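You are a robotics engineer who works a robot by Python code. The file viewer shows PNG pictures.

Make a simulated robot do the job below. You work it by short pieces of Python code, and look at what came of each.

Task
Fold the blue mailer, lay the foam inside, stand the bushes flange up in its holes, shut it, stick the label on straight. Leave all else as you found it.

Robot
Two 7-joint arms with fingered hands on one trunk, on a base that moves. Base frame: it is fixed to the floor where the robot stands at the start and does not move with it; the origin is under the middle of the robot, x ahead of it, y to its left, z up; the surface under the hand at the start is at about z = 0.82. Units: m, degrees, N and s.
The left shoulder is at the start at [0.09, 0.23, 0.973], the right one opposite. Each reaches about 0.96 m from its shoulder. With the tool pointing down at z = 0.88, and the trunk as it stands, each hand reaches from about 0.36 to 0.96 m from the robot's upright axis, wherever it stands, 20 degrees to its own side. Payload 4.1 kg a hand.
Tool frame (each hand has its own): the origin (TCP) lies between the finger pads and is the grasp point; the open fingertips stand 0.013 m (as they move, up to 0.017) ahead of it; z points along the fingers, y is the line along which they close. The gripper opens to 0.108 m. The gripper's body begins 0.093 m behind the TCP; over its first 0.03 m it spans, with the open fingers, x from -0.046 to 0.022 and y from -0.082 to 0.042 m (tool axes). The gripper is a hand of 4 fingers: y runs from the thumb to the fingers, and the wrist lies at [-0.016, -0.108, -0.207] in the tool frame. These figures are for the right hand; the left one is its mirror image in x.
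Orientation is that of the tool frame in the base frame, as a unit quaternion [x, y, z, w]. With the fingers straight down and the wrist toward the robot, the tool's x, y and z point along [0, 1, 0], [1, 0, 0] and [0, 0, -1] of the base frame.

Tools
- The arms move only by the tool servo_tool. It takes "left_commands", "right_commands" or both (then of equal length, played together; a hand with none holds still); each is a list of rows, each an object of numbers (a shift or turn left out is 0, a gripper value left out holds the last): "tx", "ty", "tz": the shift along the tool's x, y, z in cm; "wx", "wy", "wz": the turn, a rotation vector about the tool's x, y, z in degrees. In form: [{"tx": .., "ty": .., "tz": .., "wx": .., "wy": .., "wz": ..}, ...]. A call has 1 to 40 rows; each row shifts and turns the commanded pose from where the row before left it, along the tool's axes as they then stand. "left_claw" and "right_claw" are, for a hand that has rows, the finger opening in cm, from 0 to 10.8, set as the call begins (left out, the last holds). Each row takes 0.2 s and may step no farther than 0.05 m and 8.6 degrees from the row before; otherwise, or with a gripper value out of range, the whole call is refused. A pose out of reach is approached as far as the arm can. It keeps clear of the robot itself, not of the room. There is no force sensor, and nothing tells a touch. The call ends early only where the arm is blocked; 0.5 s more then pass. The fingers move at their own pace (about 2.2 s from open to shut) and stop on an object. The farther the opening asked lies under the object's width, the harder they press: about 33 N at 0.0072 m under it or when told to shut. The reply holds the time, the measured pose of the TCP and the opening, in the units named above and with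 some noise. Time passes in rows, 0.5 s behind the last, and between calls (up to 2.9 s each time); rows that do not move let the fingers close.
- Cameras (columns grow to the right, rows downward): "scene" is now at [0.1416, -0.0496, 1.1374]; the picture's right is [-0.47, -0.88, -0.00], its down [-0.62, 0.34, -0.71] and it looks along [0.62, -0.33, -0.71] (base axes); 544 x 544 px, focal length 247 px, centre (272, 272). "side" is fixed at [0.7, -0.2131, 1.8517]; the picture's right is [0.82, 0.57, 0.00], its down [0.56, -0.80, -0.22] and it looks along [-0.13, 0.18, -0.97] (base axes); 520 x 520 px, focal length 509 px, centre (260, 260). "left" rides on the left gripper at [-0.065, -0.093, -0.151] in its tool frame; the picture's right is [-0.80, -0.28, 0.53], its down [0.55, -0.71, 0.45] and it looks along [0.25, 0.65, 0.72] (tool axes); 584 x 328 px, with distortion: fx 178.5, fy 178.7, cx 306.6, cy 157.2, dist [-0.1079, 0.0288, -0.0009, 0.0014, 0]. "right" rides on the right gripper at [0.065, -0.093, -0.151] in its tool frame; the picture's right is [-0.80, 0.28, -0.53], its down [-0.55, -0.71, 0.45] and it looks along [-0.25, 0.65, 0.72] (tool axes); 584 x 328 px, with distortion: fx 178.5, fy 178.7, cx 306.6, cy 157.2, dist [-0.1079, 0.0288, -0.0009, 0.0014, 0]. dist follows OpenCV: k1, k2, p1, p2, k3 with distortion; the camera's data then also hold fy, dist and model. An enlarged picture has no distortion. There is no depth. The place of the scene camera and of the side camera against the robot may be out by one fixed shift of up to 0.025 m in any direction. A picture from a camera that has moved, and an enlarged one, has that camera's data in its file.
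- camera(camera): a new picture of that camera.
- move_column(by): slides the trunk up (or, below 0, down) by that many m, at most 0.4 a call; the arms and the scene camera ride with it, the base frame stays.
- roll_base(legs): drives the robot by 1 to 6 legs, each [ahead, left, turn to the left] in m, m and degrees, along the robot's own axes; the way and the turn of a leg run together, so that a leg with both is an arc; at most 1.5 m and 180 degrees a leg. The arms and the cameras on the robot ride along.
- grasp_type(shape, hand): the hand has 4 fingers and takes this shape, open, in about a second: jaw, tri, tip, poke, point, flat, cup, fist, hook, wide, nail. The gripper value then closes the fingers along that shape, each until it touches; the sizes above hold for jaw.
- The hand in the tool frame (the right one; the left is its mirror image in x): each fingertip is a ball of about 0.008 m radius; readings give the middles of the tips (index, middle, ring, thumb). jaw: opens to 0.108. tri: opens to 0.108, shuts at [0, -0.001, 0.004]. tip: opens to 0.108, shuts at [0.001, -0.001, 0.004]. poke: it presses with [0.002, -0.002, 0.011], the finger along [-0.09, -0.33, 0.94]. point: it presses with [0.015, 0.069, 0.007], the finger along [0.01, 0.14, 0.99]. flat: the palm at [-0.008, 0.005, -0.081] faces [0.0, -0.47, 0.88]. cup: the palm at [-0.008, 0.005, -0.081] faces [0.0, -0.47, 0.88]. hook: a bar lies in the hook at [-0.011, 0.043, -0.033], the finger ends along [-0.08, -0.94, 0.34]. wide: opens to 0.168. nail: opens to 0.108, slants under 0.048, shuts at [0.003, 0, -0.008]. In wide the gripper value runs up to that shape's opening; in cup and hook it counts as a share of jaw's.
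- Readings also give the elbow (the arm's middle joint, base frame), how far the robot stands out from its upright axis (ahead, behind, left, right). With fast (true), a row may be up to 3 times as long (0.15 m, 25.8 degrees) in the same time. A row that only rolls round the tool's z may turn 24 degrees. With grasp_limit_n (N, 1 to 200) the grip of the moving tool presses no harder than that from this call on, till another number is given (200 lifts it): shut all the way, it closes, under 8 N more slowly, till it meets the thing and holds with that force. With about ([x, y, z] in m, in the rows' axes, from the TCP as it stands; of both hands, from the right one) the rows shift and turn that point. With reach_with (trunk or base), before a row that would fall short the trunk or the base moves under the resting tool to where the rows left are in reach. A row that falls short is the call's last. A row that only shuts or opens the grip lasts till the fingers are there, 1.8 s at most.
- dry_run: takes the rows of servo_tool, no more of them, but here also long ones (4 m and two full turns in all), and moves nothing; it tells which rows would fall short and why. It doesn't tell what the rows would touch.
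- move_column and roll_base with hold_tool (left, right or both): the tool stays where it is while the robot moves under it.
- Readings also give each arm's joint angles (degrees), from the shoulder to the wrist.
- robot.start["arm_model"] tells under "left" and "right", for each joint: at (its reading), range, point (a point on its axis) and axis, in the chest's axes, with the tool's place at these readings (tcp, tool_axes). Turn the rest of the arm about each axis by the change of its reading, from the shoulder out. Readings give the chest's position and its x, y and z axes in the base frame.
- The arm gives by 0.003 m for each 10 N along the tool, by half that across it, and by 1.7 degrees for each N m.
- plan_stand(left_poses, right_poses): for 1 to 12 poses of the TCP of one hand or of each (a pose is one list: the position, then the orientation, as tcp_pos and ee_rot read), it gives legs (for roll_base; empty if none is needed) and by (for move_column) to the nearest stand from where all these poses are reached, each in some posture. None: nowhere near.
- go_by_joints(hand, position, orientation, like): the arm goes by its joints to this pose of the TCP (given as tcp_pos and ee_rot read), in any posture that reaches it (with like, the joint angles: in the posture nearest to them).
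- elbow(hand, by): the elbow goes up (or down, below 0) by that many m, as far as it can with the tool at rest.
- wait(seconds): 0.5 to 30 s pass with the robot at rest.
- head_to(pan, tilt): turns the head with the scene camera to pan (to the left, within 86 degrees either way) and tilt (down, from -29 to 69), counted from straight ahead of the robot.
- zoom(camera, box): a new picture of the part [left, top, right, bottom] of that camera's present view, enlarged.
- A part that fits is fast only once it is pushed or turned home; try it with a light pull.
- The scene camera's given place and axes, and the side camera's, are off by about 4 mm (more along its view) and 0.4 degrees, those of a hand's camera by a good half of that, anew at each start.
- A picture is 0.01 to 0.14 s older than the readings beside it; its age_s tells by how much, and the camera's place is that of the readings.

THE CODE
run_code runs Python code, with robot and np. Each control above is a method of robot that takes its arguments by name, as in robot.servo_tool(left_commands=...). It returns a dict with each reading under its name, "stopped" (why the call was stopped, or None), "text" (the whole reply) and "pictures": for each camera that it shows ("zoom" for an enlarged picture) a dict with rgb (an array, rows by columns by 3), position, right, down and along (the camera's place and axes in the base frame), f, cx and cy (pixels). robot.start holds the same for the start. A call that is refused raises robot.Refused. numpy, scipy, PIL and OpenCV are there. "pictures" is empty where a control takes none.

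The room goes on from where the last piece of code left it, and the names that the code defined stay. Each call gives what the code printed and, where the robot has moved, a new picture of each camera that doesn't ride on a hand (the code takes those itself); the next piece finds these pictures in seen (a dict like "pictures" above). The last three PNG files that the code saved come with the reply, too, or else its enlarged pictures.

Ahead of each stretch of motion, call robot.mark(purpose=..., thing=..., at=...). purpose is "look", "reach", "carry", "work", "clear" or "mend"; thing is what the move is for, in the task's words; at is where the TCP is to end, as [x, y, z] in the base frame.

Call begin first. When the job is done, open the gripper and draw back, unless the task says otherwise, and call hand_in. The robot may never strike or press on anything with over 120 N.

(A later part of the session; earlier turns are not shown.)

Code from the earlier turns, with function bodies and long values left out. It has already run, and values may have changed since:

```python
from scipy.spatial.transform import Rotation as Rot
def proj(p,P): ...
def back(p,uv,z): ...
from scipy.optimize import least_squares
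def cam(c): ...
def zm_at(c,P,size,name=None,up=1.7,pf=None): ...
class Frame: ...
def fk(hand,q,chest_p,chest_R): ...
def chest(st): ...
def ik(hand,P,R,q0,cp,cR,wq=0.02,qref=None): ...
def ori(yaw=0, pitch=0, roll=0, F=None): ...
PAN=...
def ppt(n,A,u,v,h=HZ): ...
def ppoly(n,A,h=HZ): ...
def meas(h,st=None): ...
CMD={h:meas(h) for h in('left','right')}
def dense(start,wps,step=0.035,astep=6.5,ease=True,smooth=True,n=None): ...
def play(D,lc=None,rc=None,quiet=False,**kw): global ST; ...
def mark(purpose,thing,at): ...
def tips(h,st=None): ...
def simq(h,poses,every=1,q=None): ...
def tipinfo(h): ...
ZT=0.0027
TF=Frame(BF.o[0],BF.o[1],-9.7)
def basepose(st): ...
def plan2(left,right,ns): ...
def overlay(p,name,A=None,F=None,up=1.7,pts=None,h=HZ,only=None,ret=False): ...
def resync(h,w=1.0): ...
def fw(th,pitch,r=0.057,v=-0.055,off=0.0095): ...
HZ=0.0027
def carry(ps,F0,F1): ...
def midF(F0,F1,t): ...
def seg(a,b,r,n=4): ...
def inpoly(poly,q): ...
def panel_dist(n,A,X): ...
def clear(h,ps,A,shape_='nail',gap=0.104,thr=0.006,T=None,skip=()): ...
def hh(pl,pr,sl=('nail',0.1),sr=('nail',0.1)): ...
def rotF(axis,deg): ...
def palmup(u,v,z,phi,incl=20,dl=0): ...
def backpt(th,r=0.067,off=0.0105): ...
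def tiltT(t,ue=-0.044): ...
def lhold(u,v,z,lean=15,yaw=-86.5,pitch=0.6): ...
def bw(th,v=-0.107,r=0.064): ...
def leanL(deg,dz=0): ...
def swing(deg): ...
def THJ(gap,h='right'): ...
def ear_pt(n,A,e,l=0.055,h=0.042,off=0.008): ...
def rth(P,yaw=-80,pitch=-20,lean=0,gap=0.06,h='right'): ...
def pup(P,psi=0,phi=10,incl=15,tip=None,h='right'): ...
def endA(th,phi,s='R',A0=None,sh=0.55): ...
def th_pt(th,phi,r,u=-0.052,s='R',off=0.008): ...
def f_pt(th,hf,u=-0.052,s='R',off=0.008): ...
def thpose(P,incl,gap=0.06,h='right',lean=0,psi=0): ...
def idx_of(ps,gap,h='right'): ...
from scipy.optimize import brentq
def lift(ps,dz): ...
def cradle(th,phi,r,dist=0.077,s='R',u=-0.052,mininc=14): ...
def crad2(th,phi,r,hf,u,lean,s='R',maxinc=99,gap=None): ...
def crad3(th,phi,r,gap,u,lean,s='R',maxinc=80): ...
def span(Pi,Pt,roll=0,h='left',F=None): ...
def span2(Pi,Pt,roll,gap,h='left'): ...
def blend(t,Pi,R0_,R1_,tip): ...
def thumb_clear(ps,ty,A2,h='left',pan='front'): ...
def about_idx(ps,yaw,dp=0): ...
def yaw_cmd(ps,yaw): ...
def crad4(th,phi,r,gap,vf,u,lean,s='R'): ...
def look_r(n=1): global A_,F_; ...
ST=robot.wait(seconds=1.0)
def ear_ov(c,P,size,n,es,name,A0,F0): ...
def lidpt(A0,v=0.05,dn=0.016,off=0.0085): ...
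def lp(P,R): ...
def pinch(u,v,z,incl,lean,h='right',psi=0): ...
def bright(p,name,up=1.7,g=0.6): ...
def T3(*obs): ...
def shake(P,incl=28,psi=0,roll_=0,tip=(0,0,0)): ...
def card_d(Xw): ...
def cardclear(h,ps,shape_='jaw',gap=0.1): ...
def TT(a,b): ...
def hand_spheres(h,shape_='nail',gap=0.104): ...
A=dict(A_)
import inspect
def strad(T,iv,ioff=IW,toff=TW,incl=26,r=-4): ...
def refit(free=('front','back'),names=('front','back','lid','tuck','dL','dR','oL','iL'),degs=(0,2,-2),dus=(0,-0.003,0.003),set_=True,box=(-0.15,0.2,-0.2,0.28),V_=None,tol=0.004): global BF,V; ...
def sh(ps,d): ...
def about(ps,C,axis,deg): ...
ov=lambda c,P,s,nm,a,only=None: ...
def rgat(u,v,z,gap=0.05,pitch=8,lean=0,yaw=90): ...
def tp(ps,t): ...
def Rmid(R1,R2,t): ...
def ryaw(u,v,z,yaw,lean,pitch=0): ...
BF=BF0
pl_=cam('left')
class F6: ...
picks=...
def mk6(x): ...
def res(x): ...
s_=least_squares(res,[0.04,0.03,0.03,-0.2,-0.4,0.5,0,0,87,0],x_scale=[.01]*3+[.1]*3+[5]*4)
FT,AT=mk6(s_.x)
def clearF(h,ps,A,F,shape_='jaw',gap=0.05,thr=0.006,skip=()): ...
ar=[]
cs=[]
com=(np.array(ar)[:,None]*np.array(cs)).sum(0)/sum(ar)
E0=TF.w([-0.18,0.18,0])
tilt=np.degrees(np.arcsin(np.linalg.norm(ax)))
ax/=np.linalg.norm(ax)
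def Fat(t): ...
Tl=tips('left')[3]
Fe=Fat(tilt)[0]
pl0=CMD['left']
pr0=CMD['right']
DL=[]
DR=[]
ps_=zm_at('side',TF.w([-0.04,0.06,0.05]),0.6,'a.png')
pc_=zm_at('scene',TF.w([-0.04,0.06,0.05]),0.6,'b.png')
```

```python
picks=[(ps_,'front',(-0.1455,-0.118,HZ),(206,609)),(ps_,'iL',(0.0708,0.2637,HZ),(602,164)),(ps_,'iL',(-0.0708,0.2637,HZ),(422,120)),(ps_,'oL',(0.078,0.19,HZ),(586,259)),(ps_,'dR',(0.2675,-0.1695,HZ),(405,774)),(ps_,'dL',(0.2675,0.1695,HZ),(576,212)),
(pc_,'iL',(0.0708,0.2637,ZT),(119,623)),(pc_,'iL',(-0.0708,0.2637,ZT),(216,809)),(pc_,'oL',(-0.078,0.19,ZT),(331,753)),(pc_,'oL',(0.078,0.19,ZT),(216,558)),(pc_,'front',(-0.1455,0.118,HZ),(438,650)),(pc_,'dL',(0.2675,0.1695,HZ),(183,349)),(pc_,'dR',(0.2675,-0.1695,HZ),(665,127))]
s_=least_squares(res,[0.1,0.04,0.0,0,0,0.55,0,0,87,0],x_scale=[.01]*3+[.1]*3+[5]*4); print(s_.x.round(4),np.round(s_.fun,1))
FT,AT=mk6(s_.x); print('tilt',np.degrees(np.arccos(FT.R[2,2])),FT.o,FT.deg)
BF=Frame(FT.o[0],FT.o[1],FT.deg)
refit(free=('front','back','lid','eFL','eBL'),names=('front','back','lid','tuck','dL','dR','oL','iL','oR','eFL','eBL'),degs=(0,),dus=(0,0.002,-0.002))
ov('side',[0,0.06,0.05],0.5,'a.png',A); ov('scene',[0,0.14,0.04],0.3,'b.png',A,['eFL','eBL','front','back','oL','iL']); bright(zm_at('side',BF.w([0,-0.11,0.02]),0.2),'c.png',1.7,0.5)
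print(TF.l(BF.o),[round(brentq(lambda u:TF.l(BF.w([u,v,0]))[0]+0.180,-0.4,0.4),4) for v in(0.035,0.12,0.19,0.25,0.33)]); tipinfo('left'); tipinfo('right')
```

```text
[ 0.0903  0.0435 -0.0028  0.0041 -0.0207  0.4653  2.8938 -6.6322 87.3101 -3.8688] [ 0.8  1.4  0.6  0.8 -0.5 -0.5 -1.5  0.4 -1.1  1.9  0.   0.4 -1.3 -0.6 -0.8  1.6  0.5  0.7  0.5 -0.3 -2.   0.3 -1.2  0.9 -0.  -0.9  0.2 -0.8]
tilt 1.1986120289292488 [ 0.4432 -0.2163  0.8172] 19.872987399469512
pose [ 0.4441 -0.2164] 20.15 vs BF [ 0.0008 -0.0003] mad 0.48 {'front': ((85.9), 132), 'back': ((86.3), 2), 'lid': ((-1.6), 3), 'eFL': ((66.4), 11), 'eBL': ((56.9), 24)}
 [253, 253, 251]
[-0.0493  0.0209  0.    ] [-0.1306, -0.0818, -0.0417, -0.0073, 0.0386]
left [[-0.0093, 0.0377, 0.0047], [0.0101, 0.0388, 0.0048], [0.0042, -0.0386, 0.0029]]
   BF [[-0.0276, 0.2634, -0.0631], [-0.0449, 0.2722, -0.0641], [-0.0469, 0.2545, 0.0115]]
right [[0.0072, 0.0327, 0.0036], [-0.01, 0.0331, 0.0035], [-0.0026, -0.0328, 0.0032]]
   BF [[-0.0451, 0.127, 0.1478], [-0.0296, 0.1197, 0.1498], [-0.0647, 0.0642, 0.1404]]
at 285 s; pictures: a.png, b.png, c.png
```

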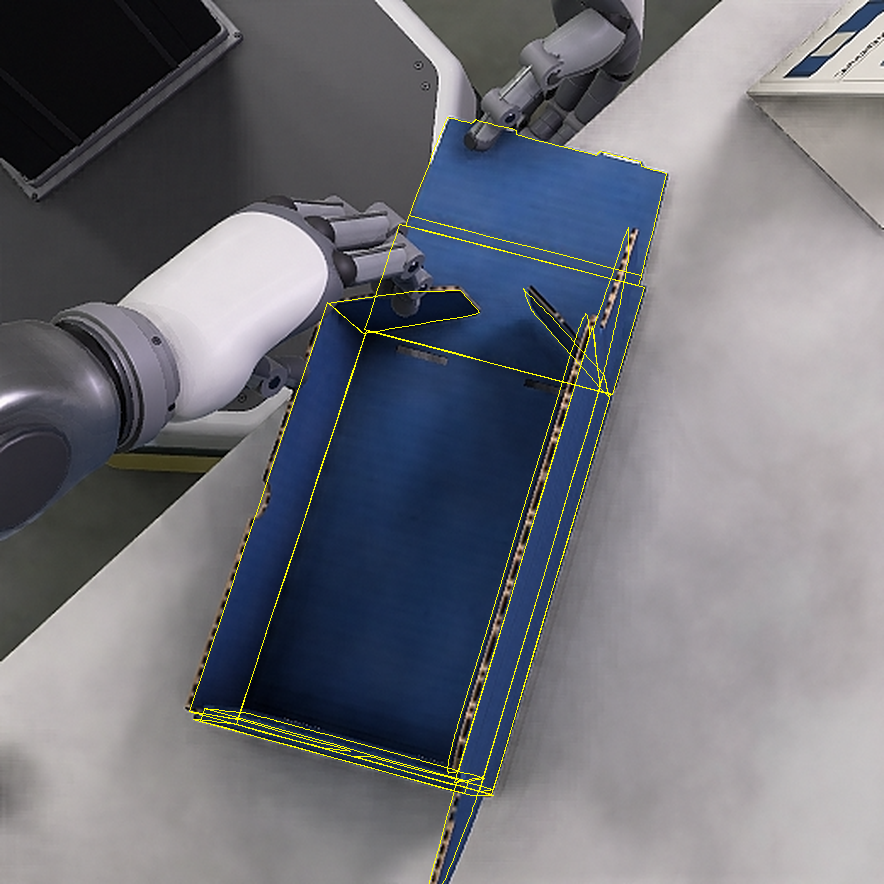

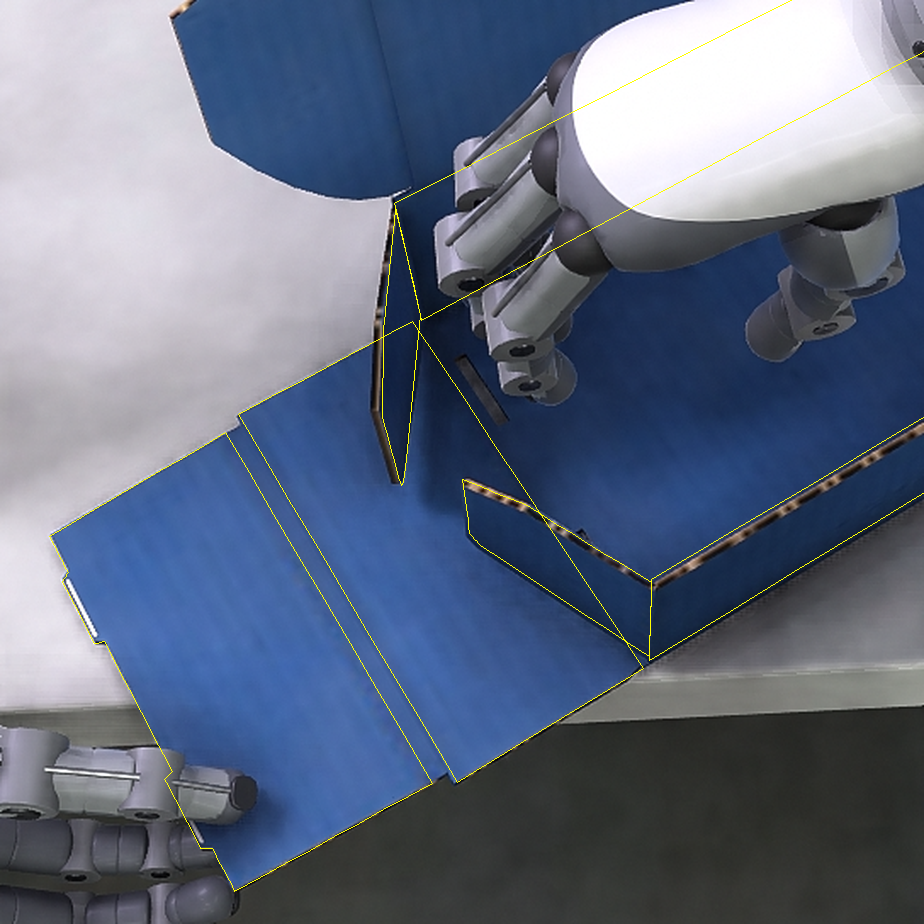

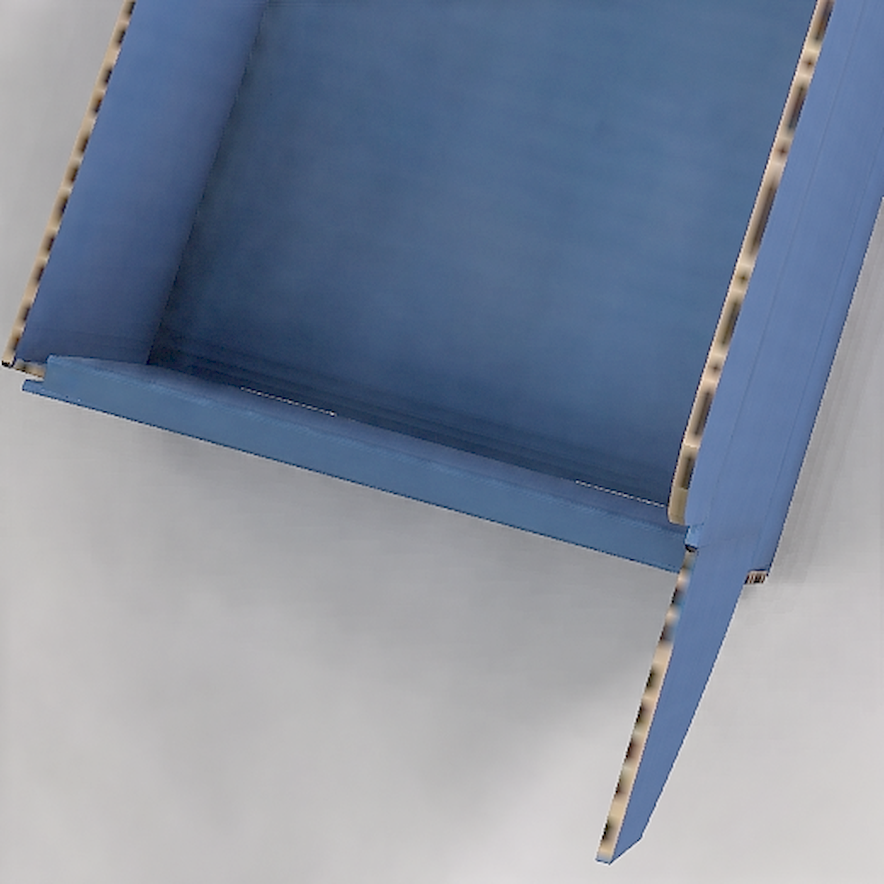

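```python
A.update(back=85.7,lid=-1.3,eBL=55)
print([ (j['range']) for j in robot.start['arm_model']['right']['joints']] if 'joints' in robot.start['arm_model']['right'] else robot.start['arm_model']['right'])
for lean,pitch in((6,8),(14,8),(22,8)):
    print('lean',lean)
    W=[rgat(0.004,0.170,0.10,lean=lean,pitch=pitch),rgat(0.004,0.170,0.04,lean=lean,pitch=pitch),rgat(0.002,0.103,0.022,lean=lean,pitch=pitch)]
    D=dense(CMD['right'],W); simq('right',D,every=20); print([clear('right',p,A,'jaw',0.05,thr=0.012,skip=('eFL','eBL','floor')) for p in W],tp(W[-1],THJ(0.05)))
Lu=thpose([-0.05,0.251,-0.022],14,0.06,'left')
W=[Lu]+[thpose(th_pt(th,0,0.052,-0.05,'L'),14,0.06,'left') for th in(30,60,90)]+[pinch(-0.02,0.118,0.036,87,l,'left') for l in(20,)]
for p in W: print(clear('left',p,endA(90,180,'L'),'jaw',0.06 if p is not W[-1] else 0.01,thr=0.006),cardclear('left',p,'jaw',0.06))
simq('left',dense(CMD['left'],W),every=4)
```

```text
{'at': [-20.47, 90.37, 47.62, 126.79, 88.3, -80.13, 32.69], 'range': [[-66.0, 170.0], [-23.0, 147.0], [-147.0, 147.0], [2.0, 144.0], [-164.0, 164.0], [-115.0, 115.0], [-172.0, 172.0]], 'point': [[0.0671, -0.1637, 0.0008], [0.0595, -0.2369, 0.0023], [0.0478, -0.3511, 0.0052], [0.0484, -0.6201, 0.0271], [0.143, -0.5903, 0.0751], [0.3424, -0.5252, 0.1783], [0.3757, -0.5253, 0.1346]], 'axis': [[-0.0009, -0.9547, 0.2975], [-0.9379, 0.104, 0.331], [-0.1013, -0.9945, 0.0257], [-0.4692, 0.0705, 0.8803], [0.7632, 0.5339, 0.364], [0.4303, -0.8401, 0.3302], [0.6058, -0.0025, -0.7956]], 'slides': [False, False, False, False, False, False, False], 'tcp': [0.4516, -0.5097, -0.0281], 'tool_axes': [[-0.0006, 1.0, -0.0036], [1.0, 0.0006, 0.005], [0.005, -0.0036, -1.0]]}
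lean 6
0 [  82.   40. -113.  113.   58.   -7.    6.] 0.0 0.0 elb [-0.3  -0.21  0.54] wr [-0.1  -0.02  0.34]
8 [  83.   16. -145.   69.   35.   41.   24.] 0.0 0.0 elb [-0.21 -0.1   0.48] wr [-0.01 -0.07  0.21]
[[], [], [('thumb', 'table', 5)]] [-0.0047  0.0377  0.0131]
lean 14
0 [  80.   41. -111.  113.   56.   -9.    6.] 0.0 0.0 elb [-0.31 -0.21  0.53] wr [-0.11 -0.02  0.34]
9 [  84.   18. -144.   78.   48.   35.    4.] 0.0 0.0 elb [-0.22 -0.11  0.5 ] wr [-0.04 -0.07  0.21]
[[], [], [('index', 'table', 10), ('thumb', 'table', 4)]] [-0.0034  0.0377  0.0122]
lean 22
0 [  78.   42. -109.  114.   54.  -10.    6.] 0.0 0.0 elb [-0.32 -0.22  0.52] wr [-0.11 -0.02  0.34]
9 [  79.   24. -135.   82.   46.   26.   -7.] 0.0 0.0 elb [-0.25 -0.14  0.48] wr [-0.06 -0.07  0.2 ]
[[], [], [('index', 'table', 7), ('thumb', 'table', 4)]] [-0.002   0.0377  0.0116]
[] 103
[] 126
[] 141
[('index', 'eFL', 1)] 149
[('index', 'eFL', -1), ('index', 'oL', -1), ('middle', 'eFL', -7), ('middle', 'oL', -1), ('ring', 'eFL', -8), ('ring', 'oL', -1), ('thumb', 'sL', 3), ('thumb', 'iL', -3)] 191
0 [ -9.  17. -10. 105.  52. -80. 107.] 0.0 0.0 elb [-0.27  0.61  0.17] wr [0.02 0.43 0.12]
4 [-19.   5.  -7. 108.  37. -68. 119.] 0.0 0.0 elb [-0.36  0.58  0.17] wr [-0.06  0.44  0.1 ]
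8 [-15.   1. -12. 126.  28. -85. 135.] 0.0 0.0 elb [-0.35  0.54  0.16] wr [-0.06  0.38  0.23]
12 [ -3.  -5. -23. 121.   6. -97. 146.] 0.0 0.0 elb [-0.31  0.47  0.16] wr [-0.07  0.27  0.28]
16 [   8.   -8.  -31.  108.  -14. -113.  153.] 0.0 0.0 elb [-0.27  0.41  0.17] wr [-0.09  0.16  0.31]
20 [  12.  -21.  -25.   81.  -42. -113.  150.] 2.5 1.7 elb [-0.3   0.33  0.2 ] wr [-0.11  0.06  0.26]
22 [  15.  -21.  -26.   71.  -45. -113.  154.] 6.0 3.7 elb [-0.29  0.32  0.21] wr [-0.12  0.03  0.23]
at 285 s; pictures: none, as the robot has not moved
```

```python
LIM=np.array([[-66,170],[-23,147],[-147,147],[2,144],[-164,164],[-115,115],[-172,172]])
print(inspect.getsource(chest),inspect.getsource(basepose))
def chest_at(a,l,t,dz=0):
    b,Rb=basepose(ST); cp,cR=chest(ST); Rz=Rot.from_euler('z',t,degrees=True).as_matrix(); b1=b+Rb@np.array([a,l,0]); return b1+Rz@(cp-b)+np.array([0,0,dz]),Rz@cR,b1
def simm(h,poses,cp,cR,q=None):
    q=np.array(ST[h+'_joint angles'] if q is None else q); mg=99;E=0;ez=0
    for P,R in poses:
        q,e1,e2=ik(h,P,R,q,cp,cR); m=np.minimum(q-LIM[:,0],LIM[:,1]-q); E=max(E,e1)
        if m.min()<mg: mg=m.min(); j=m.argmin()+1
        ez=max(ez,fk(h,q,cp,cR)[2][3][2]-0.82)
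    return round(mg),int(j),round(E,1),round(ez,2),q.round(0)
WR=dense(CMD['right'],[rgat(0.004,0.170,0.10,lean=14),rgat(0.004,0.170,0.04,lean=14),rgat(0.002,0.103,0.022,lean=14)])
def WLf(inc,lean): return dense(CMD['left'],[Lu]+[thpose(th_pt(th,0,0.052,-0.05,'L'),14,0.06,'left') for th in(30,60,90)]+[pinch(-0.02,0.118,0.04,inc,lean,'left')])
for a,l,t in((0,0,0),(0,-0.12,10),(0.02,-0.18,18),(0.04,-0.24,24),(0.0,-0.24,15),(0.05,-0.3,25)):
    cp,cR,b1=chest_at(a,l,t); print((a,l,t),TF.l(b1)[:2].round(2),'R',simm('right',WR,cp,cR)[:4],'L',[simm('left',WLf(i,le),cp,cR)[:3] for i,le in((85,28),(75,25),(70,20))])
pf=cam('scene'); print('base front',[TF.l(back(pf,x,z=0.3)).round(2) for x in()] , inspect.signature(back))
```

```text
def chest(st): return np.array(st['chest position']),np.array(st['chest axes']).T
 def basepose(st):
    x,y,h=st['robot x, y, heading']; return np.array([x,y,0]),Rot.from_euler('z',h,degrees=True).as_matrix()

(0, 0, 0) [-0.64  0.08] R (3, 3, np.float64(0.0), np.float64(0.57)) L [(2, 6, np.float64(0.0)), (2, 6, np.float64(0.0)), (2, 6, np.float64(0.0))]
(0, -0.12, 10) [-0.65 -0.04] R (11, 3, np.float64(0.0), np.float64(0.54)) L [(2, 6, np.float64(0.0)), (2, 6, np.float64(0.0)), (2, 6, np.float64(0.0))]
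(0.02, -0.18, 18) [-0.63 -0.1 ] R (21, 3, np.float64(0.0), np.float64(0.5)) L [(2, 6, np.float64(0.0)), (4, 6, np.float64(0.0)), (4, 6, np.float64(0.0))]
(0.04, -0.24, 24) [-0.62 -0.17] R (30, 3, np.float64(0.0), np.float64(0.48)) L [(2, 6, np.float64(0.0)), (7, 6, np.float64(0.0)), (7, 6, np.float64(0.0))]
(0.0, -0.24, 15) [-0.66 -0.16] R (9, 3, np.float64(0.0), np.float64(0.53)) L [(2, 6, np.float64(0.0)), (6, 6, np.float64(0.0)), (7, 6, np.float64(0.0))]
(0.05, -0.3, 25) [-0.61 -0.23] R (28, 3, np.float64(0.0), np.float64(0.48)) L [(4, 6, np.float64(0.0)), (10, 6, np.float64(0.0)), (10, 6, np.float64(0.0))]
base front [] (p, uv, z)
at 285 s; pictures: none, as the robot has not moved
```

```python
cp,cR,_=chest_at(0,0,0)
def lroll(lean_end,inc_end,u_end=-0.015,psi_end=0):
    W=[]
    for phi,r,gap,f in((0,0.052,0.06,0),(40,0.048,0.06,0.25),(80,0.042,0.06,0.55),(115,0.036,0.06,0.85),(140,0.034,0.045,1),(160,0.032,0.028,1),(180,0.032,0.009,1)):
        u=-0.05+(u_end+0.05)*f; P=th_pt(90,phi,r,u,'L'); inc=np.degrees(np.arcsin(min(1,abs(0.1305-P[1])/(gap+0.016)))); inc=np.clip(inc,14,inc_end)
        W.append((phi,gap,inc,thpose(P,inc,gap,'left',lean_end*f,psi_end*f)))
    return W
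q90=simm('left',dense(CMD['left'],[Lu]+[thpose(th_pt(th,0,0.052,-0.05,'L'),14,0.06,'left') for th in(30,60,90)]),cp,cR)[4]; print(q90)
for le in(25,35,45):
  for ie in(68,78):
    W=lroll(le,ie); print(le,ie,simm('left',dense(W[0][3],[w[3] for w in W[1:]]),cp,cR,q90))
W=lroll(35,72)
for phi,gap,inc,ps in W: print(phi,round(inc),idx_of(ps,gap,'left').round(3),clear('left',ps,{**endA(90,phi,'L'),'eFL':90,'eBL':90},'jaw',gap,thr=0.002,skip=('eFL','eBL')))
```

```text
[ -9.  -3. -16. 124.  22. -87. 139.]
25 68 (7, 6, np.float64(0.0), np.float64(0.18), array([  10.,   -9.,  -38.,   88.,  -30., -108.,  160.]))
25 78 (2, 6, np.float64(0.0), np.float64(0.19), array([  14.,  -15.,  -34.,   78.,  -37., -113.,  159.]))
35 68 (8, 7, np.float64(0.0), np.float64(0.17), array([   7.,  -10.,  -41.,   85.,  -41., -102.,  164.]))
35 78 (6, 6, np.float64(0.0), np.float64(0.19), array([  11.,  -14.,  -39.,   76.,  -44., -109.,  166.]))
45 68 (2, 7, np.float64(0.0), np.float64(0.17), array([  4., -11., -42.,  81., -52., -96., 170.]))
45 78 (2, 7, np.float64(0.0), np.float64(0.19), array([   6.,  -18.,  -35.,   71.,  -60., -100.,  170.]))
0 14 [-0.038  0.149  0.057] [('thumb', 'iL', -1)]
40 27 [-0.019  0.13   0.056] [('index', 'oL', -2), ('middle', 'oL', -2), ('ring', 'oL', 1), ('thumb', 'iL', -1)]
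80 45 [-0.002  0.13   0.047] [('index', 'oL', -2), ('middle', 'oL', -2), ('ring', 'oL', 1), ('thumb', 'iL', -1)]
115 44 [0.017 0.13  0.027] [('index', 'oL', -2), ('middle', 'oL', -2), ('ring', 'oL', 1), ('thumb', 'iL', -1)]
140 49 [0.017 0.13  0.027] [('index', 'oL', -2), ('middle', 'oL', -2), ('ring', 'table', 0), ('ring', 'oL', 1), ('thumb', 'sL', -1), ('thumb', 'iL', -4)]
160 58 [0.007 0.13  0.031] [('index', 'oL', -2), ('middle', 'oL', -2), ('ring', 'oL', 0), ('thumb', 'oL', 2), ('thumb', 'sL', -5), ('thumb', 'iL', -8)]
180 72 [-0.003  0.127  0.037] [('index', 'oL', -5), ('middle', 'oL', -5), ('ring', 'oL', -4), ('thumb', 'oL', 1), ('thumb', 'sL', -4), ('thumb', 'iL', -8)]
at 285 s; pictures: none, as the robot has not moved
```

```python
l0=CMD['left']; Lu=thpose([-0.05,0.251,-0.023],14,0.06,'left')
def atip(P,R,t): return (BF.w(P)-R@np.array(t,float),R)
tl=THJ(0.06,'left')
La=atip([-0.048,0.262,0.018],l0[1],tl); Lb=atip([-0.052,0.286,0.012],Rmid(l0[1],Lu[1],0.4),tl); Lc=atip([-0.056,0.286,-0.022],Rmid(l0[1],Lu[1],0.85),tl)
RL=20
Ra=rgat(0.002,0.165,0.11,lean=RL,pitch=10); Rb=rgat(0.010,0.176,0.075,lean=RL,pitch=10); Rc=rgat(0.010,0.176,0.036,lean=RL,pitch=10)
D=plan2([La,Lb,Lc,Lu],None,[2,3,3,3]); D.update(plan2(None,[Ra,Rb,Rc],[6,2,3]))
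for i in range(11): print(i,clear('left',D['left'][i],A,'jaw',0.06,thr=0.004),clear('right',D['right'][i],A,'jaw',0.05,thr=0.005),hh(D['left'][i],D['right'][i],('jaw',0.06),('jaw',0.05)))
print(simm('right',D['right'],cp,cR))
S=np.vstack(list(hand_spheres('left','jaw',0.06).values()))
print([round(float(np.max((TF.l(S[:,:3]@p[1].T+p[0])[:,0]+S[:,3])[TF.l(S[:,:3]@p[1].T+p[0])[:,2]-S[:,3]<0.002]))+0.18,3) for p in D['left']])
```

```text
0 [] [] 163
1 [] [] 157
2 [] [] 155
3 [] [] 154
4 [] [] 151
5 [] [] 147
6 [] [] 144
7 [] [] 135
8 [] [] 122
9 [] [] 105
10 [] [] 85
(15, 3, np.float64(0.0), np.float64(0.55), array([  81.,   19., -132.,   85.,   49.,   22.,   -5.]))
[-0.017, -0.021, -0.029, -0.036, -0.041, -0.045, -0.048, -0.049, -0.046, -0.039, -0.028]
at 285 s; pictures: none, as the robot has not moved
```

```python
mark('reach','mailer left end wall and ears',Lu[0])
play(D); tipinfo('left'); tipinfo('right')
refit(free=('front','back','eFL','eBL'),names=('front','back','lid','tuck','dL','dR','oL','iL','oR','eFL','eBL'),degs=(0,),dus=(0,))
ov('side',[0,0.16,0.05],0.3,'a.png',A,['eFL','eBL','front','back','oL','iL']); zm_at('scene',BF.w([0,0.17,0.03]),0.3,'b.png'); bright(cam('left'),'c.png',1.7,0.8)
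```

```text
t 288.3 rows 11
left BF [-0.0502  0.2637 -0.059 ] err mm [-3.   0.7 -0. ] deg [ 0.1  0.2 -0.2] gap 0.0598 wide q [-18.8, 12.0, -13.3, 108.1, 39.2, -62.4, 124.6] elbow [-0.35  0.62  0.18]
right BF [0.0007 0.1427 0.0304] err mm [-1.  -0.1 -0.7] deg [-0.2 -0.2 -0. ] gap 0.0498 jaw q [81.3, 19.2, -131.9, 85.9, 51.0, 21.8, -7.1] elbow [-0.23 -0.11  0.48]
left [[-0.0093, 0.0377, 0.0047], [0.0101, 0.0388, 0.0048], [0.0042, -0.0386, 0.0029]]
   BF [[-0.0411, 0.2682, -0.0968], [-0.0605, 0.2684, -0.0978], [-0.0543, 0.2516, -0.0222]]
right [[0.0072, 0.0327, 0.0036], [-0.01, 0.0331, 0.0035], [-0.0026, -0.0328, 0.0032]]
   BF [[-0.0068, 0.1755, 0.03], [0.0093, 0.1759, 0.0361], [0.0063, 0.111, 0.0229]]
pose [ 0.4441 -0.2163] 20.1 vs BF [0.     0.0001] mad 0.49 {'front': ((85.8), 84), 'back': ((86.1), 14), 'eFL': ((66.6), 10), 'eBL': ((54.1), 22)}
 [188]
at 288 s; pictures: scene, side, a.png, b.png, c.png
```

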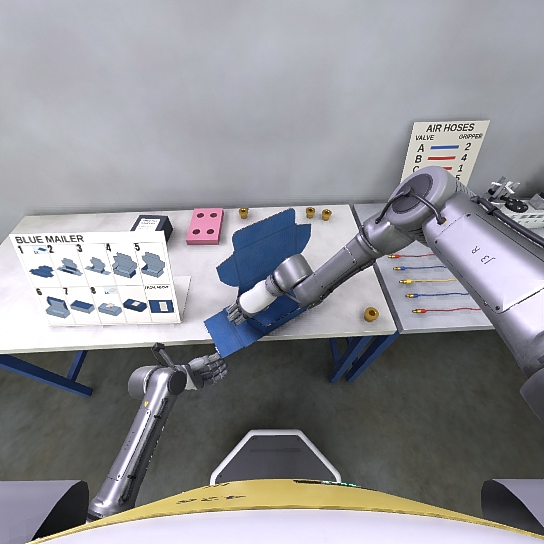

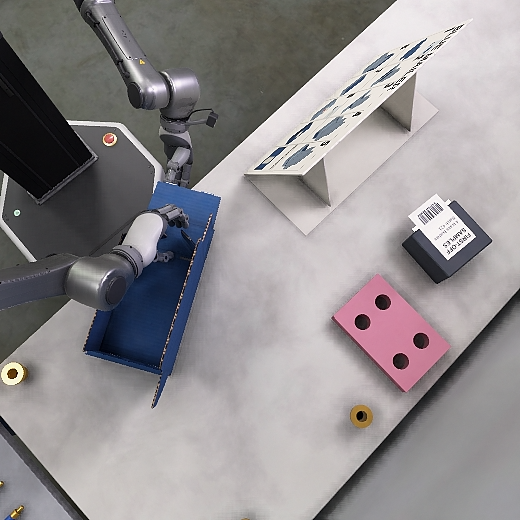

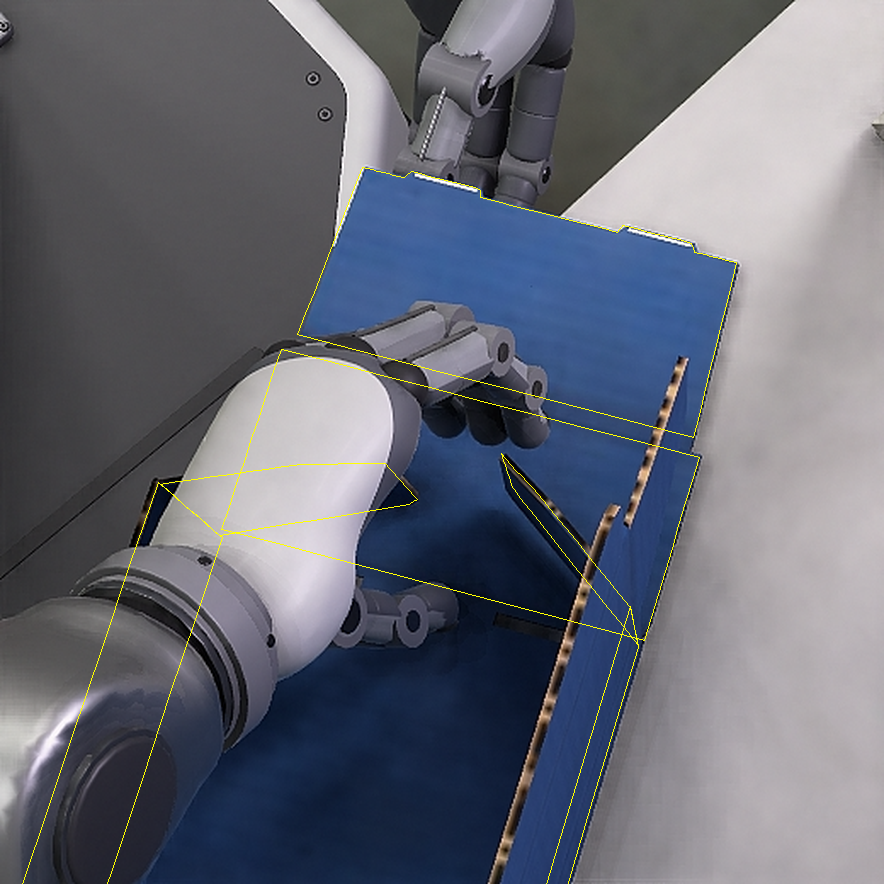

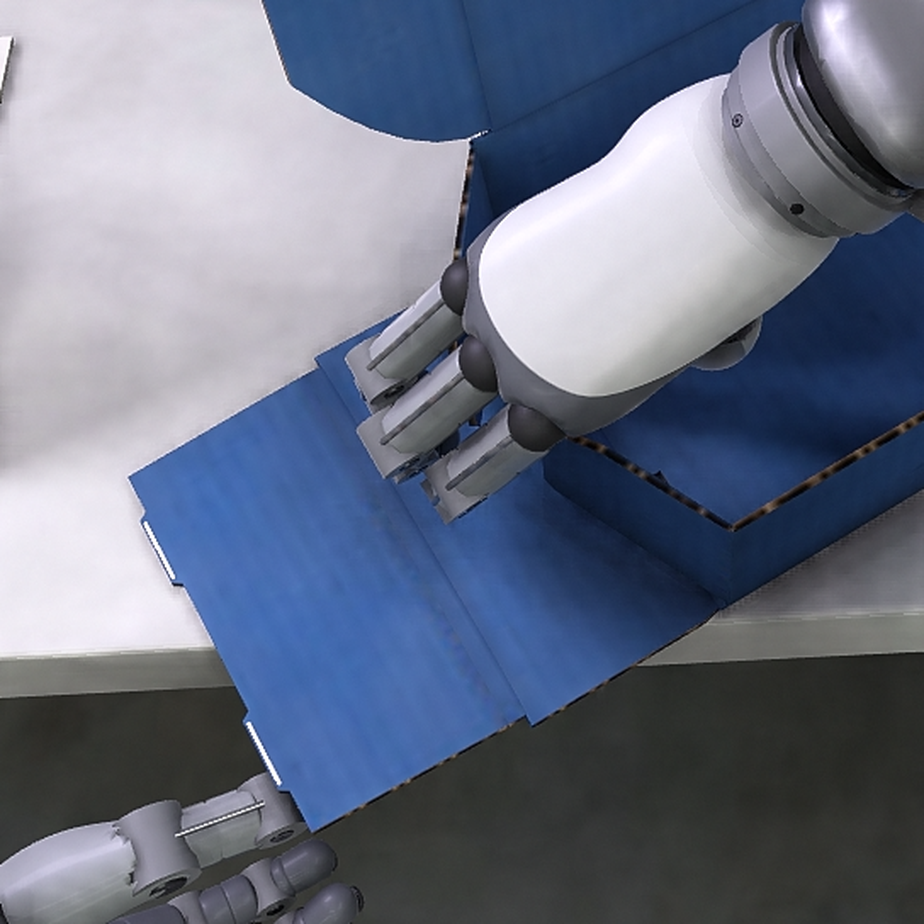

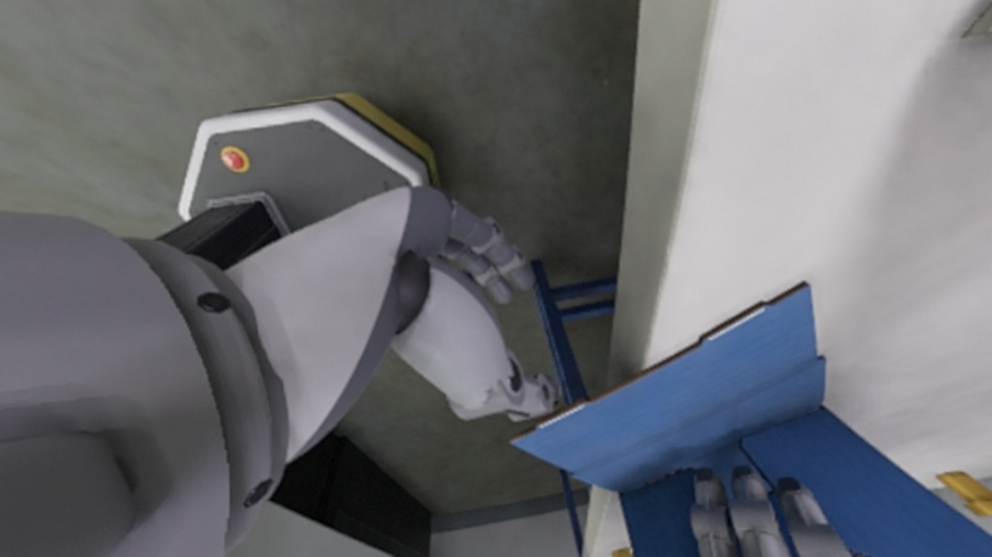

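```python
def rthumb(P,gap,pitch,lean=20,yaw=90):
    return atip(P,rotF([0,-1,0],lean)@ori(yaw,pitch,0,BF),THJ(gap))
Ra=rthumb([0.010,0.049,0.020],0.108,6.5); Rb=rthumb([0.010,0.049,0.003],0.108,6.5)
print([tp(lift(Rb,0.0077),[x,0.062,z]).round(3) for x,z in((0.009,0.004),(-0.01,0.004),(-0.028,0))],clear('right',lift(Rb,0.0077),A,'jaw',0.108,thr=0.003))
mark('work','mailer left ears',Rb[0])
play(plan2(None,[Ra,Rb],[7,3]),rc=10.8); tipinfo('right')
play({'right':[Rb]*2},rc=8.4,grasp_limit_n=12); tipinfo('right')
refit(free=('front','back','eFL','eBL'),names=('front','back','lid','tuck','dL','dR','oL','iL','oR'),degs=(0,),dus=(0,))
ov('side',[0,0.16,0.05],0.3,'a.png',A,['front','back','oL','iL']); zm_at('scene',BF.w([0,0.17,0.03]),0.3,'b.png'); bright(cam('right'),'c.png',1.7,0.8)
```

```text
[array([-0.009,  0.172,  0.017]), array([0.008, 0.172, 0.024]), array([0.024, 0.172, 0.034])] [('index', 'eFL', 2), ('ring', 'eBL', 1), ('thumb', 'table', 1), ('thumb', 'floor', -1)]
t 290.8 rows 10
right BF [-0.0001  0.1114  0.0161] err mm [-0.1  1.3  6.1] deg [ 0.7 -0.4 -0.6] gap 0.1044 jaw q [80.6, 19.9, -133.1, 84.3, 49.8, 19.6, -7.3] elbow [-0.23 -0.12  0.48]
right [[0.0078, 0.0565, 0.0053], [-0.01, 0.0623, 0.0039], [-0.0077, -0.0618, 0.0009]]
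   BF [[-0.0081, 0.168, 0.0136], [0.0079, 0.1738, 0.0216], [0.0102, 0.05, 0.0123]]
t 291.9 rows 2
right BF [0.0005 0.1068 0.0157] err mm [ 0.5 -3.3  5.7] deg [ 1.5 -0.4 -0.7] gap 0.091 jaw q [81.1, 20.2, -133.2, 84.8, 49.9, 18.6, -7.2] elbow [-0.23 -0.12  0.48]
right [[0.0074, 0.0451, 0.0054], [-0.0093, 0.0495, 0.0038], [-0.0058, -0.0551, 0.0029]]
   BF [[-0.0065, 0.1521, 0.0116], [0.0084, 0.1565, 0.0192], [0.0092, 0.0522, 0.0108]]
pose [ 0.4441 -0.2163] 20.11 vs BF [ 0. -0.] mad 0.47 {'front': ((85.9), 90), 'back': ((86.0), 16), 'eFL': ((66.6), 0), 'eBL': ((54.1), 0)}
 [158]
at 292 s; pictures: scene, side, a.png, b.png, c.png
```

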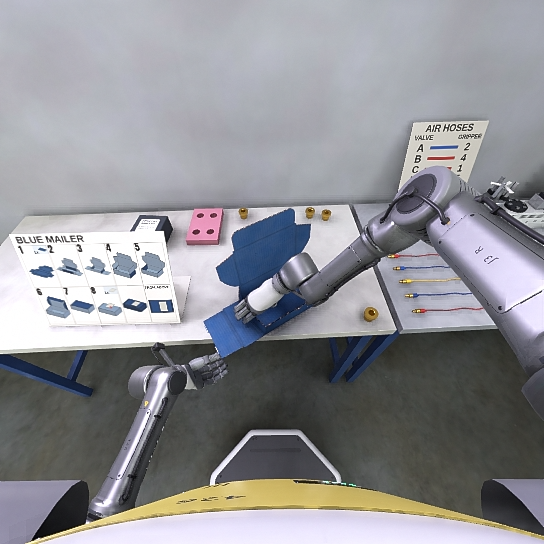

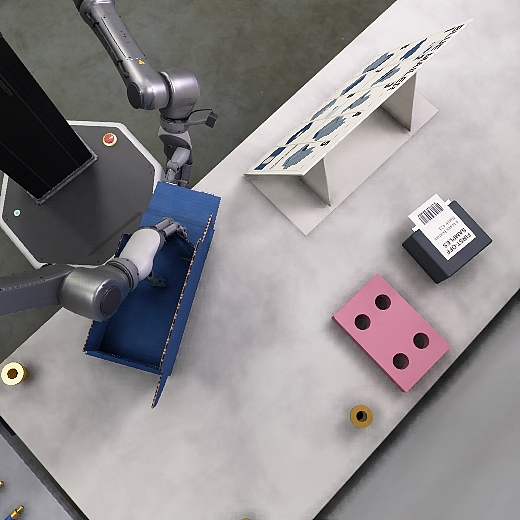

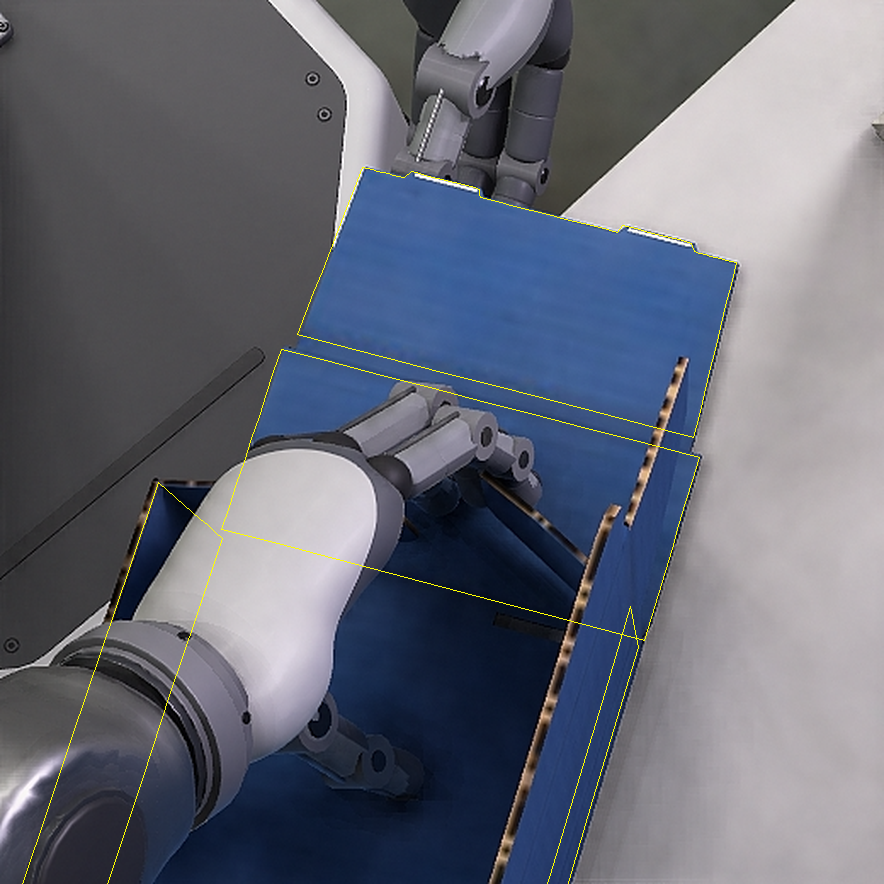

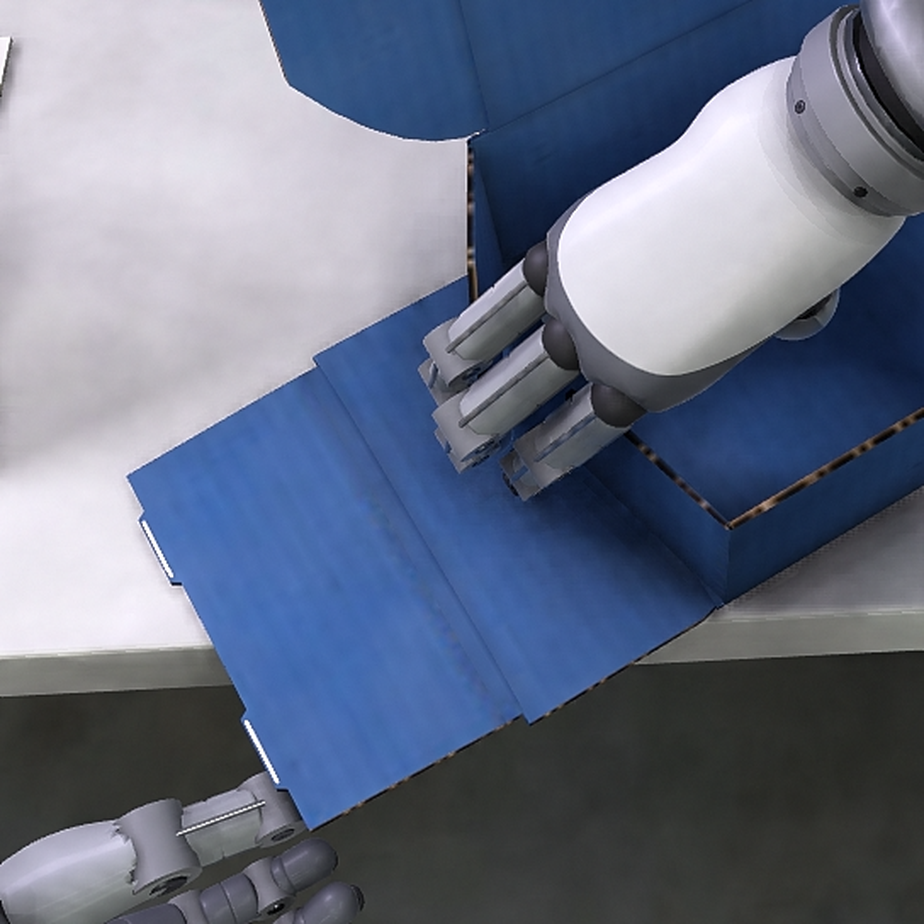

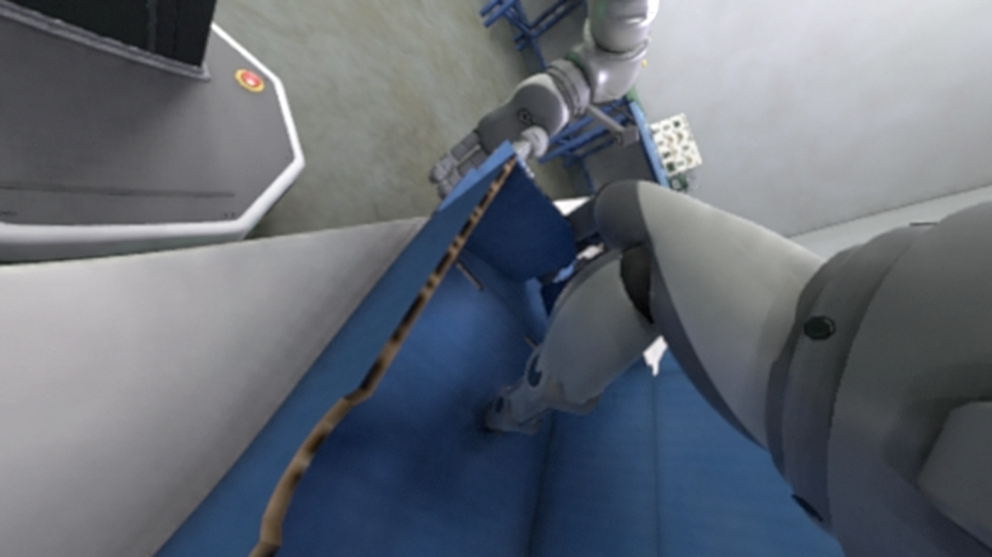

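```python
Ra=rthumb([0.0098,0.0505,0.003],0.075,10); Rb=rthumb([0.0095,0.051,0.003],0.04,15)
print([tp(lift(Rb,0.0077),[x,0.028,z]).round(3) for x,z in((0.009,0.004),(-0.01,0.004),(-0.028,0))],clear('right',lift(Rb,0.0077),{**A,'oL':90,'eFL':110,'eBL':110},'jaw',0.04,thr=0.006)); print(simm('right',[Ra,Rb],cp,cR))
play(plan2(None,[Ra,Rb],[3,5]),rc=4.0,grasp_limit_n=20); tipinfo('right')
refit(free=('front','back'),names=('front','back','lid','tuck','dL','dR','oL','iL','oR'),degs=(0,),dus=(0,))
ov('side',[0,0.13,0.05],0.25,'a.png',{**A,'eFL':110,'eBL':110},['eFL','eBL']); zm_at('left',BF.w([0,0.12,0.03]),0.2,'b.png'); bright(cam('right'),'c.png',1.7,0.8)
```

```text
[array([-0.005,  0.105,  0.02 ]), array([0.013, 0.105, 0.026]), array([0.029, 0.104, 0.036])] [('index', 'eFL', -3), ('index', 'oL', 6), ('middle', 'eBL', -1), ('middle', 'oL', 6), ('middle', 'sL', 6), ('ring', 'eBL', -7), ('thumb', 'table', 4), ('thumb', 'floor', 1)]
(6, 3, np.float64(0.0), np.float64(0.47), array([  79.,   18., -141.,   71.,   46.,   42.,   -1.]))
t 294.1 rows 8
right BF [0.0051 0.0796 0.0213] err mm [0.  2.6 9.2] deg [ 0.1 -0.1 -0.6] gap 0.0402 jaw q [76.3, 21.8, -133.8, 71.1, 33.9, 38.7, 6.4] elbow [-0.25 -0.14  0.45]
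right [[0.0076, 0.0283, 0.0039], [-0.0095, 0.0284, 0.0051], [-0.0016, -0.0233, 0.0021]]
   BF [[-0.0035, 0.1079, 0.0219], [0.013, 0.1085, 0.0267], [0.0096, 0.0577, 0.0144]]
pose [ 0.4529 -0.2238] 19.89 vs BF [ 0.0058 -0.01  ] mad 0.37 {'front': ((86.2), 90), 'back': ((86.1), 10)}
 [175]
at 294 s; pictures: scene, side, a.png, b.png, c.png
```

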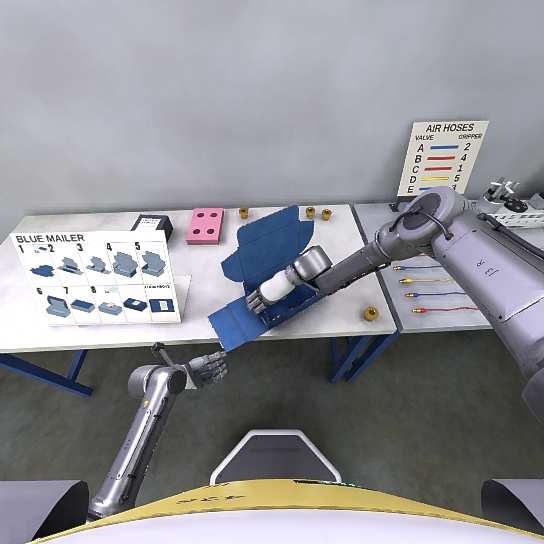

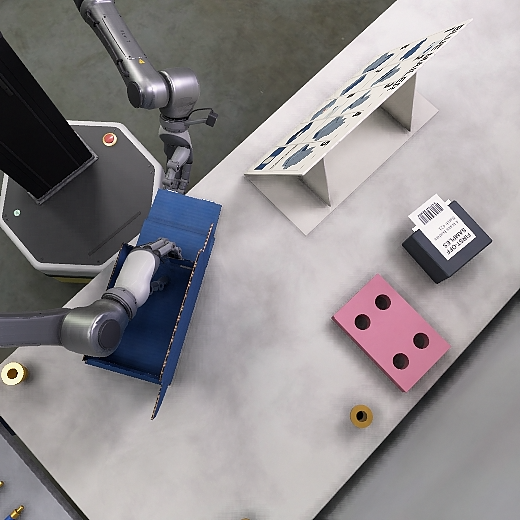

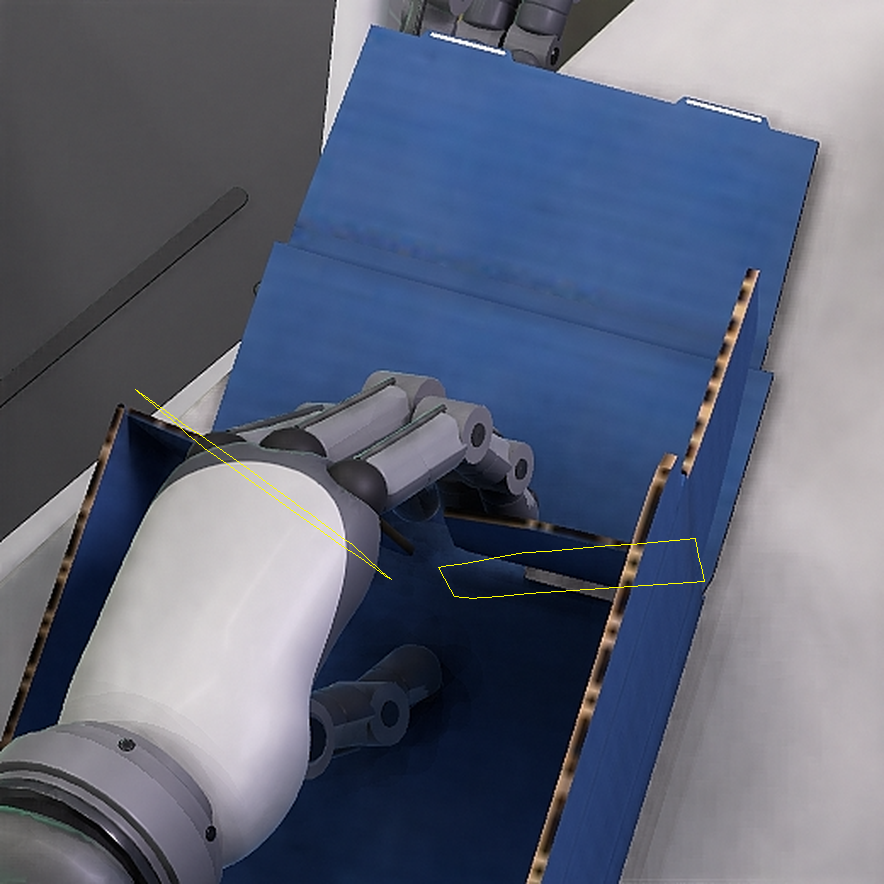

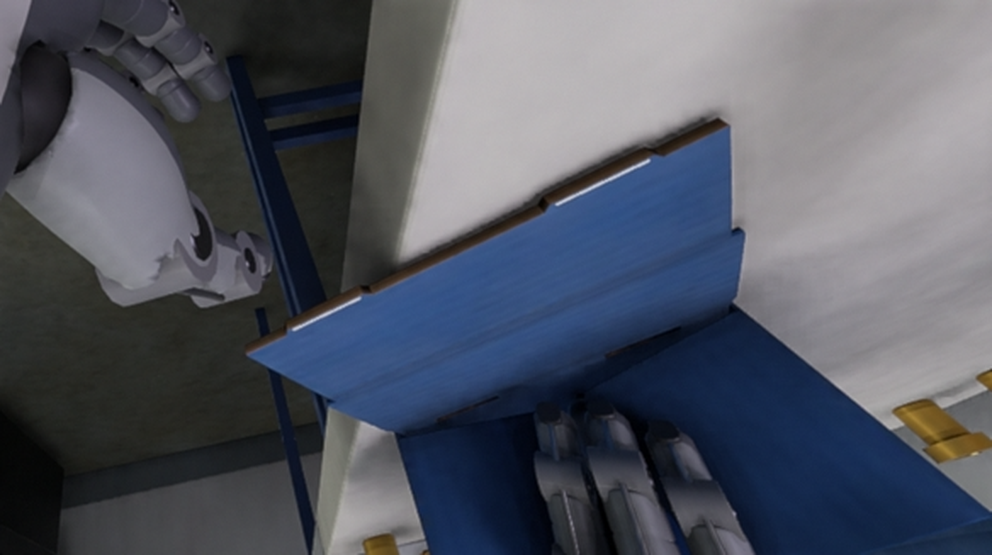

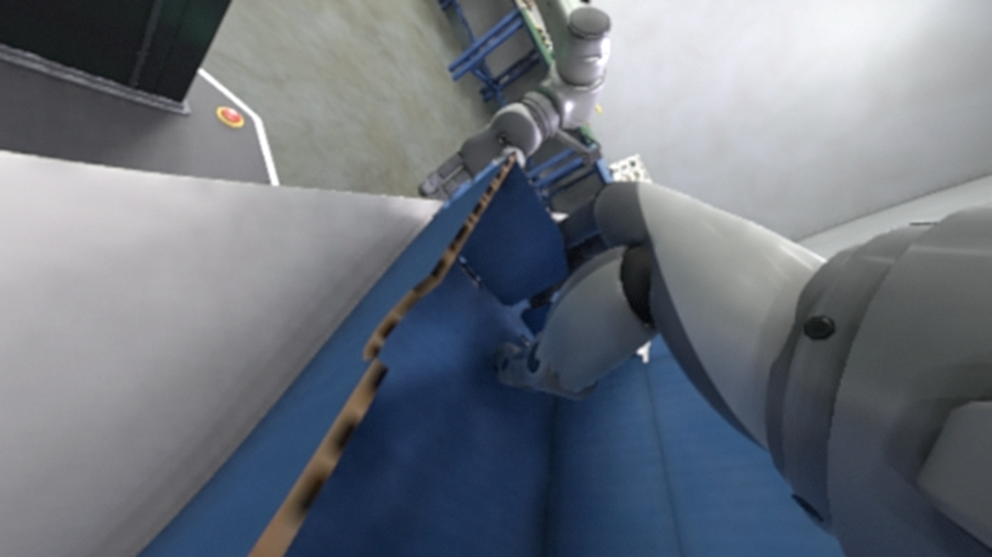

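```python
Rb=(CMD['right'][0]+CMD['right'][1]@np.array([0,-0.0065,0])+np.array([0,0,0.0005]),CMD['right'][1])
Lu=thpose([-0.05,0.25,-0.022],14,0.06,'left')
play(plan2([Lu],[Rb],[4]),rc=2.0); tipinfo('right'); tipinfo('left')
refit(free=('front','back'),names=('front','back','lid','tuck','dL','dR','oL','iL','oR'),degs=(0,),dus=(0,))
ov('side',[0,0.13,0.05],0.25,'a.png',{**A,'eFL':110,'eBL':110},['eFL','eBL']); zm_at('left',BF.w([0,0.12,0.03]),0.2,'b.png'); bright(cam('right'),'c.png',1.7,0.8)
```

```text
t 295.5 rows 4
left BF [-0.0486  0.2613 -0.0579] err mm [-1.4 -0.8  0.1] deg [ 0.  -0.  -0.3] gap 0.0598 wide q [-17.0, 11.4, -13.4, 107.0, 38.7, -63.0, 125.4] elbow [-0.35  0.62  0.17]
right BF [-0.0001  0.0798  0.0134] err mm [ 0.3 -1.   2.3] deg [ 0.1  0.1 -0.3] gap 0.0218 jaw q [72.9, 23.0, -130.0, 67.5, 25.9, 39.6, 11.3] elbow [-0.27 -0.13  0.43]
right [[0.0071, 0.0141, 0.0004], [-0.0099, 0.0103, 0.0017], [0.0025, 0.002, -0.0037]]
   BF [[-0.008, 0.0935, 0.014], [0.0088, 0.0903, 0.0177], [-0.0038, 0.0808, 0.0164]]
left [[-0.0093, 0.0377, 0.0047], [0.0101, 0.0388, 0.0048], [0.0042, -0.0386, 0.0029]]
   BF [[-0.0395, 0.2659, -0.0957], [-0.0589, 0.266, -0.0967], [-0.0526, 0.2492, -0.0211]]
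pose [ 0.4549 -0.2297] 19.95 vs BF [-0.0001 -0.0063] mad 0.58 {'front': ((86.2), 104), 'back': ((86.1), 20)}
 [159]
at 296 s; pictures: scene, side, a.png, b.png, c.png
```

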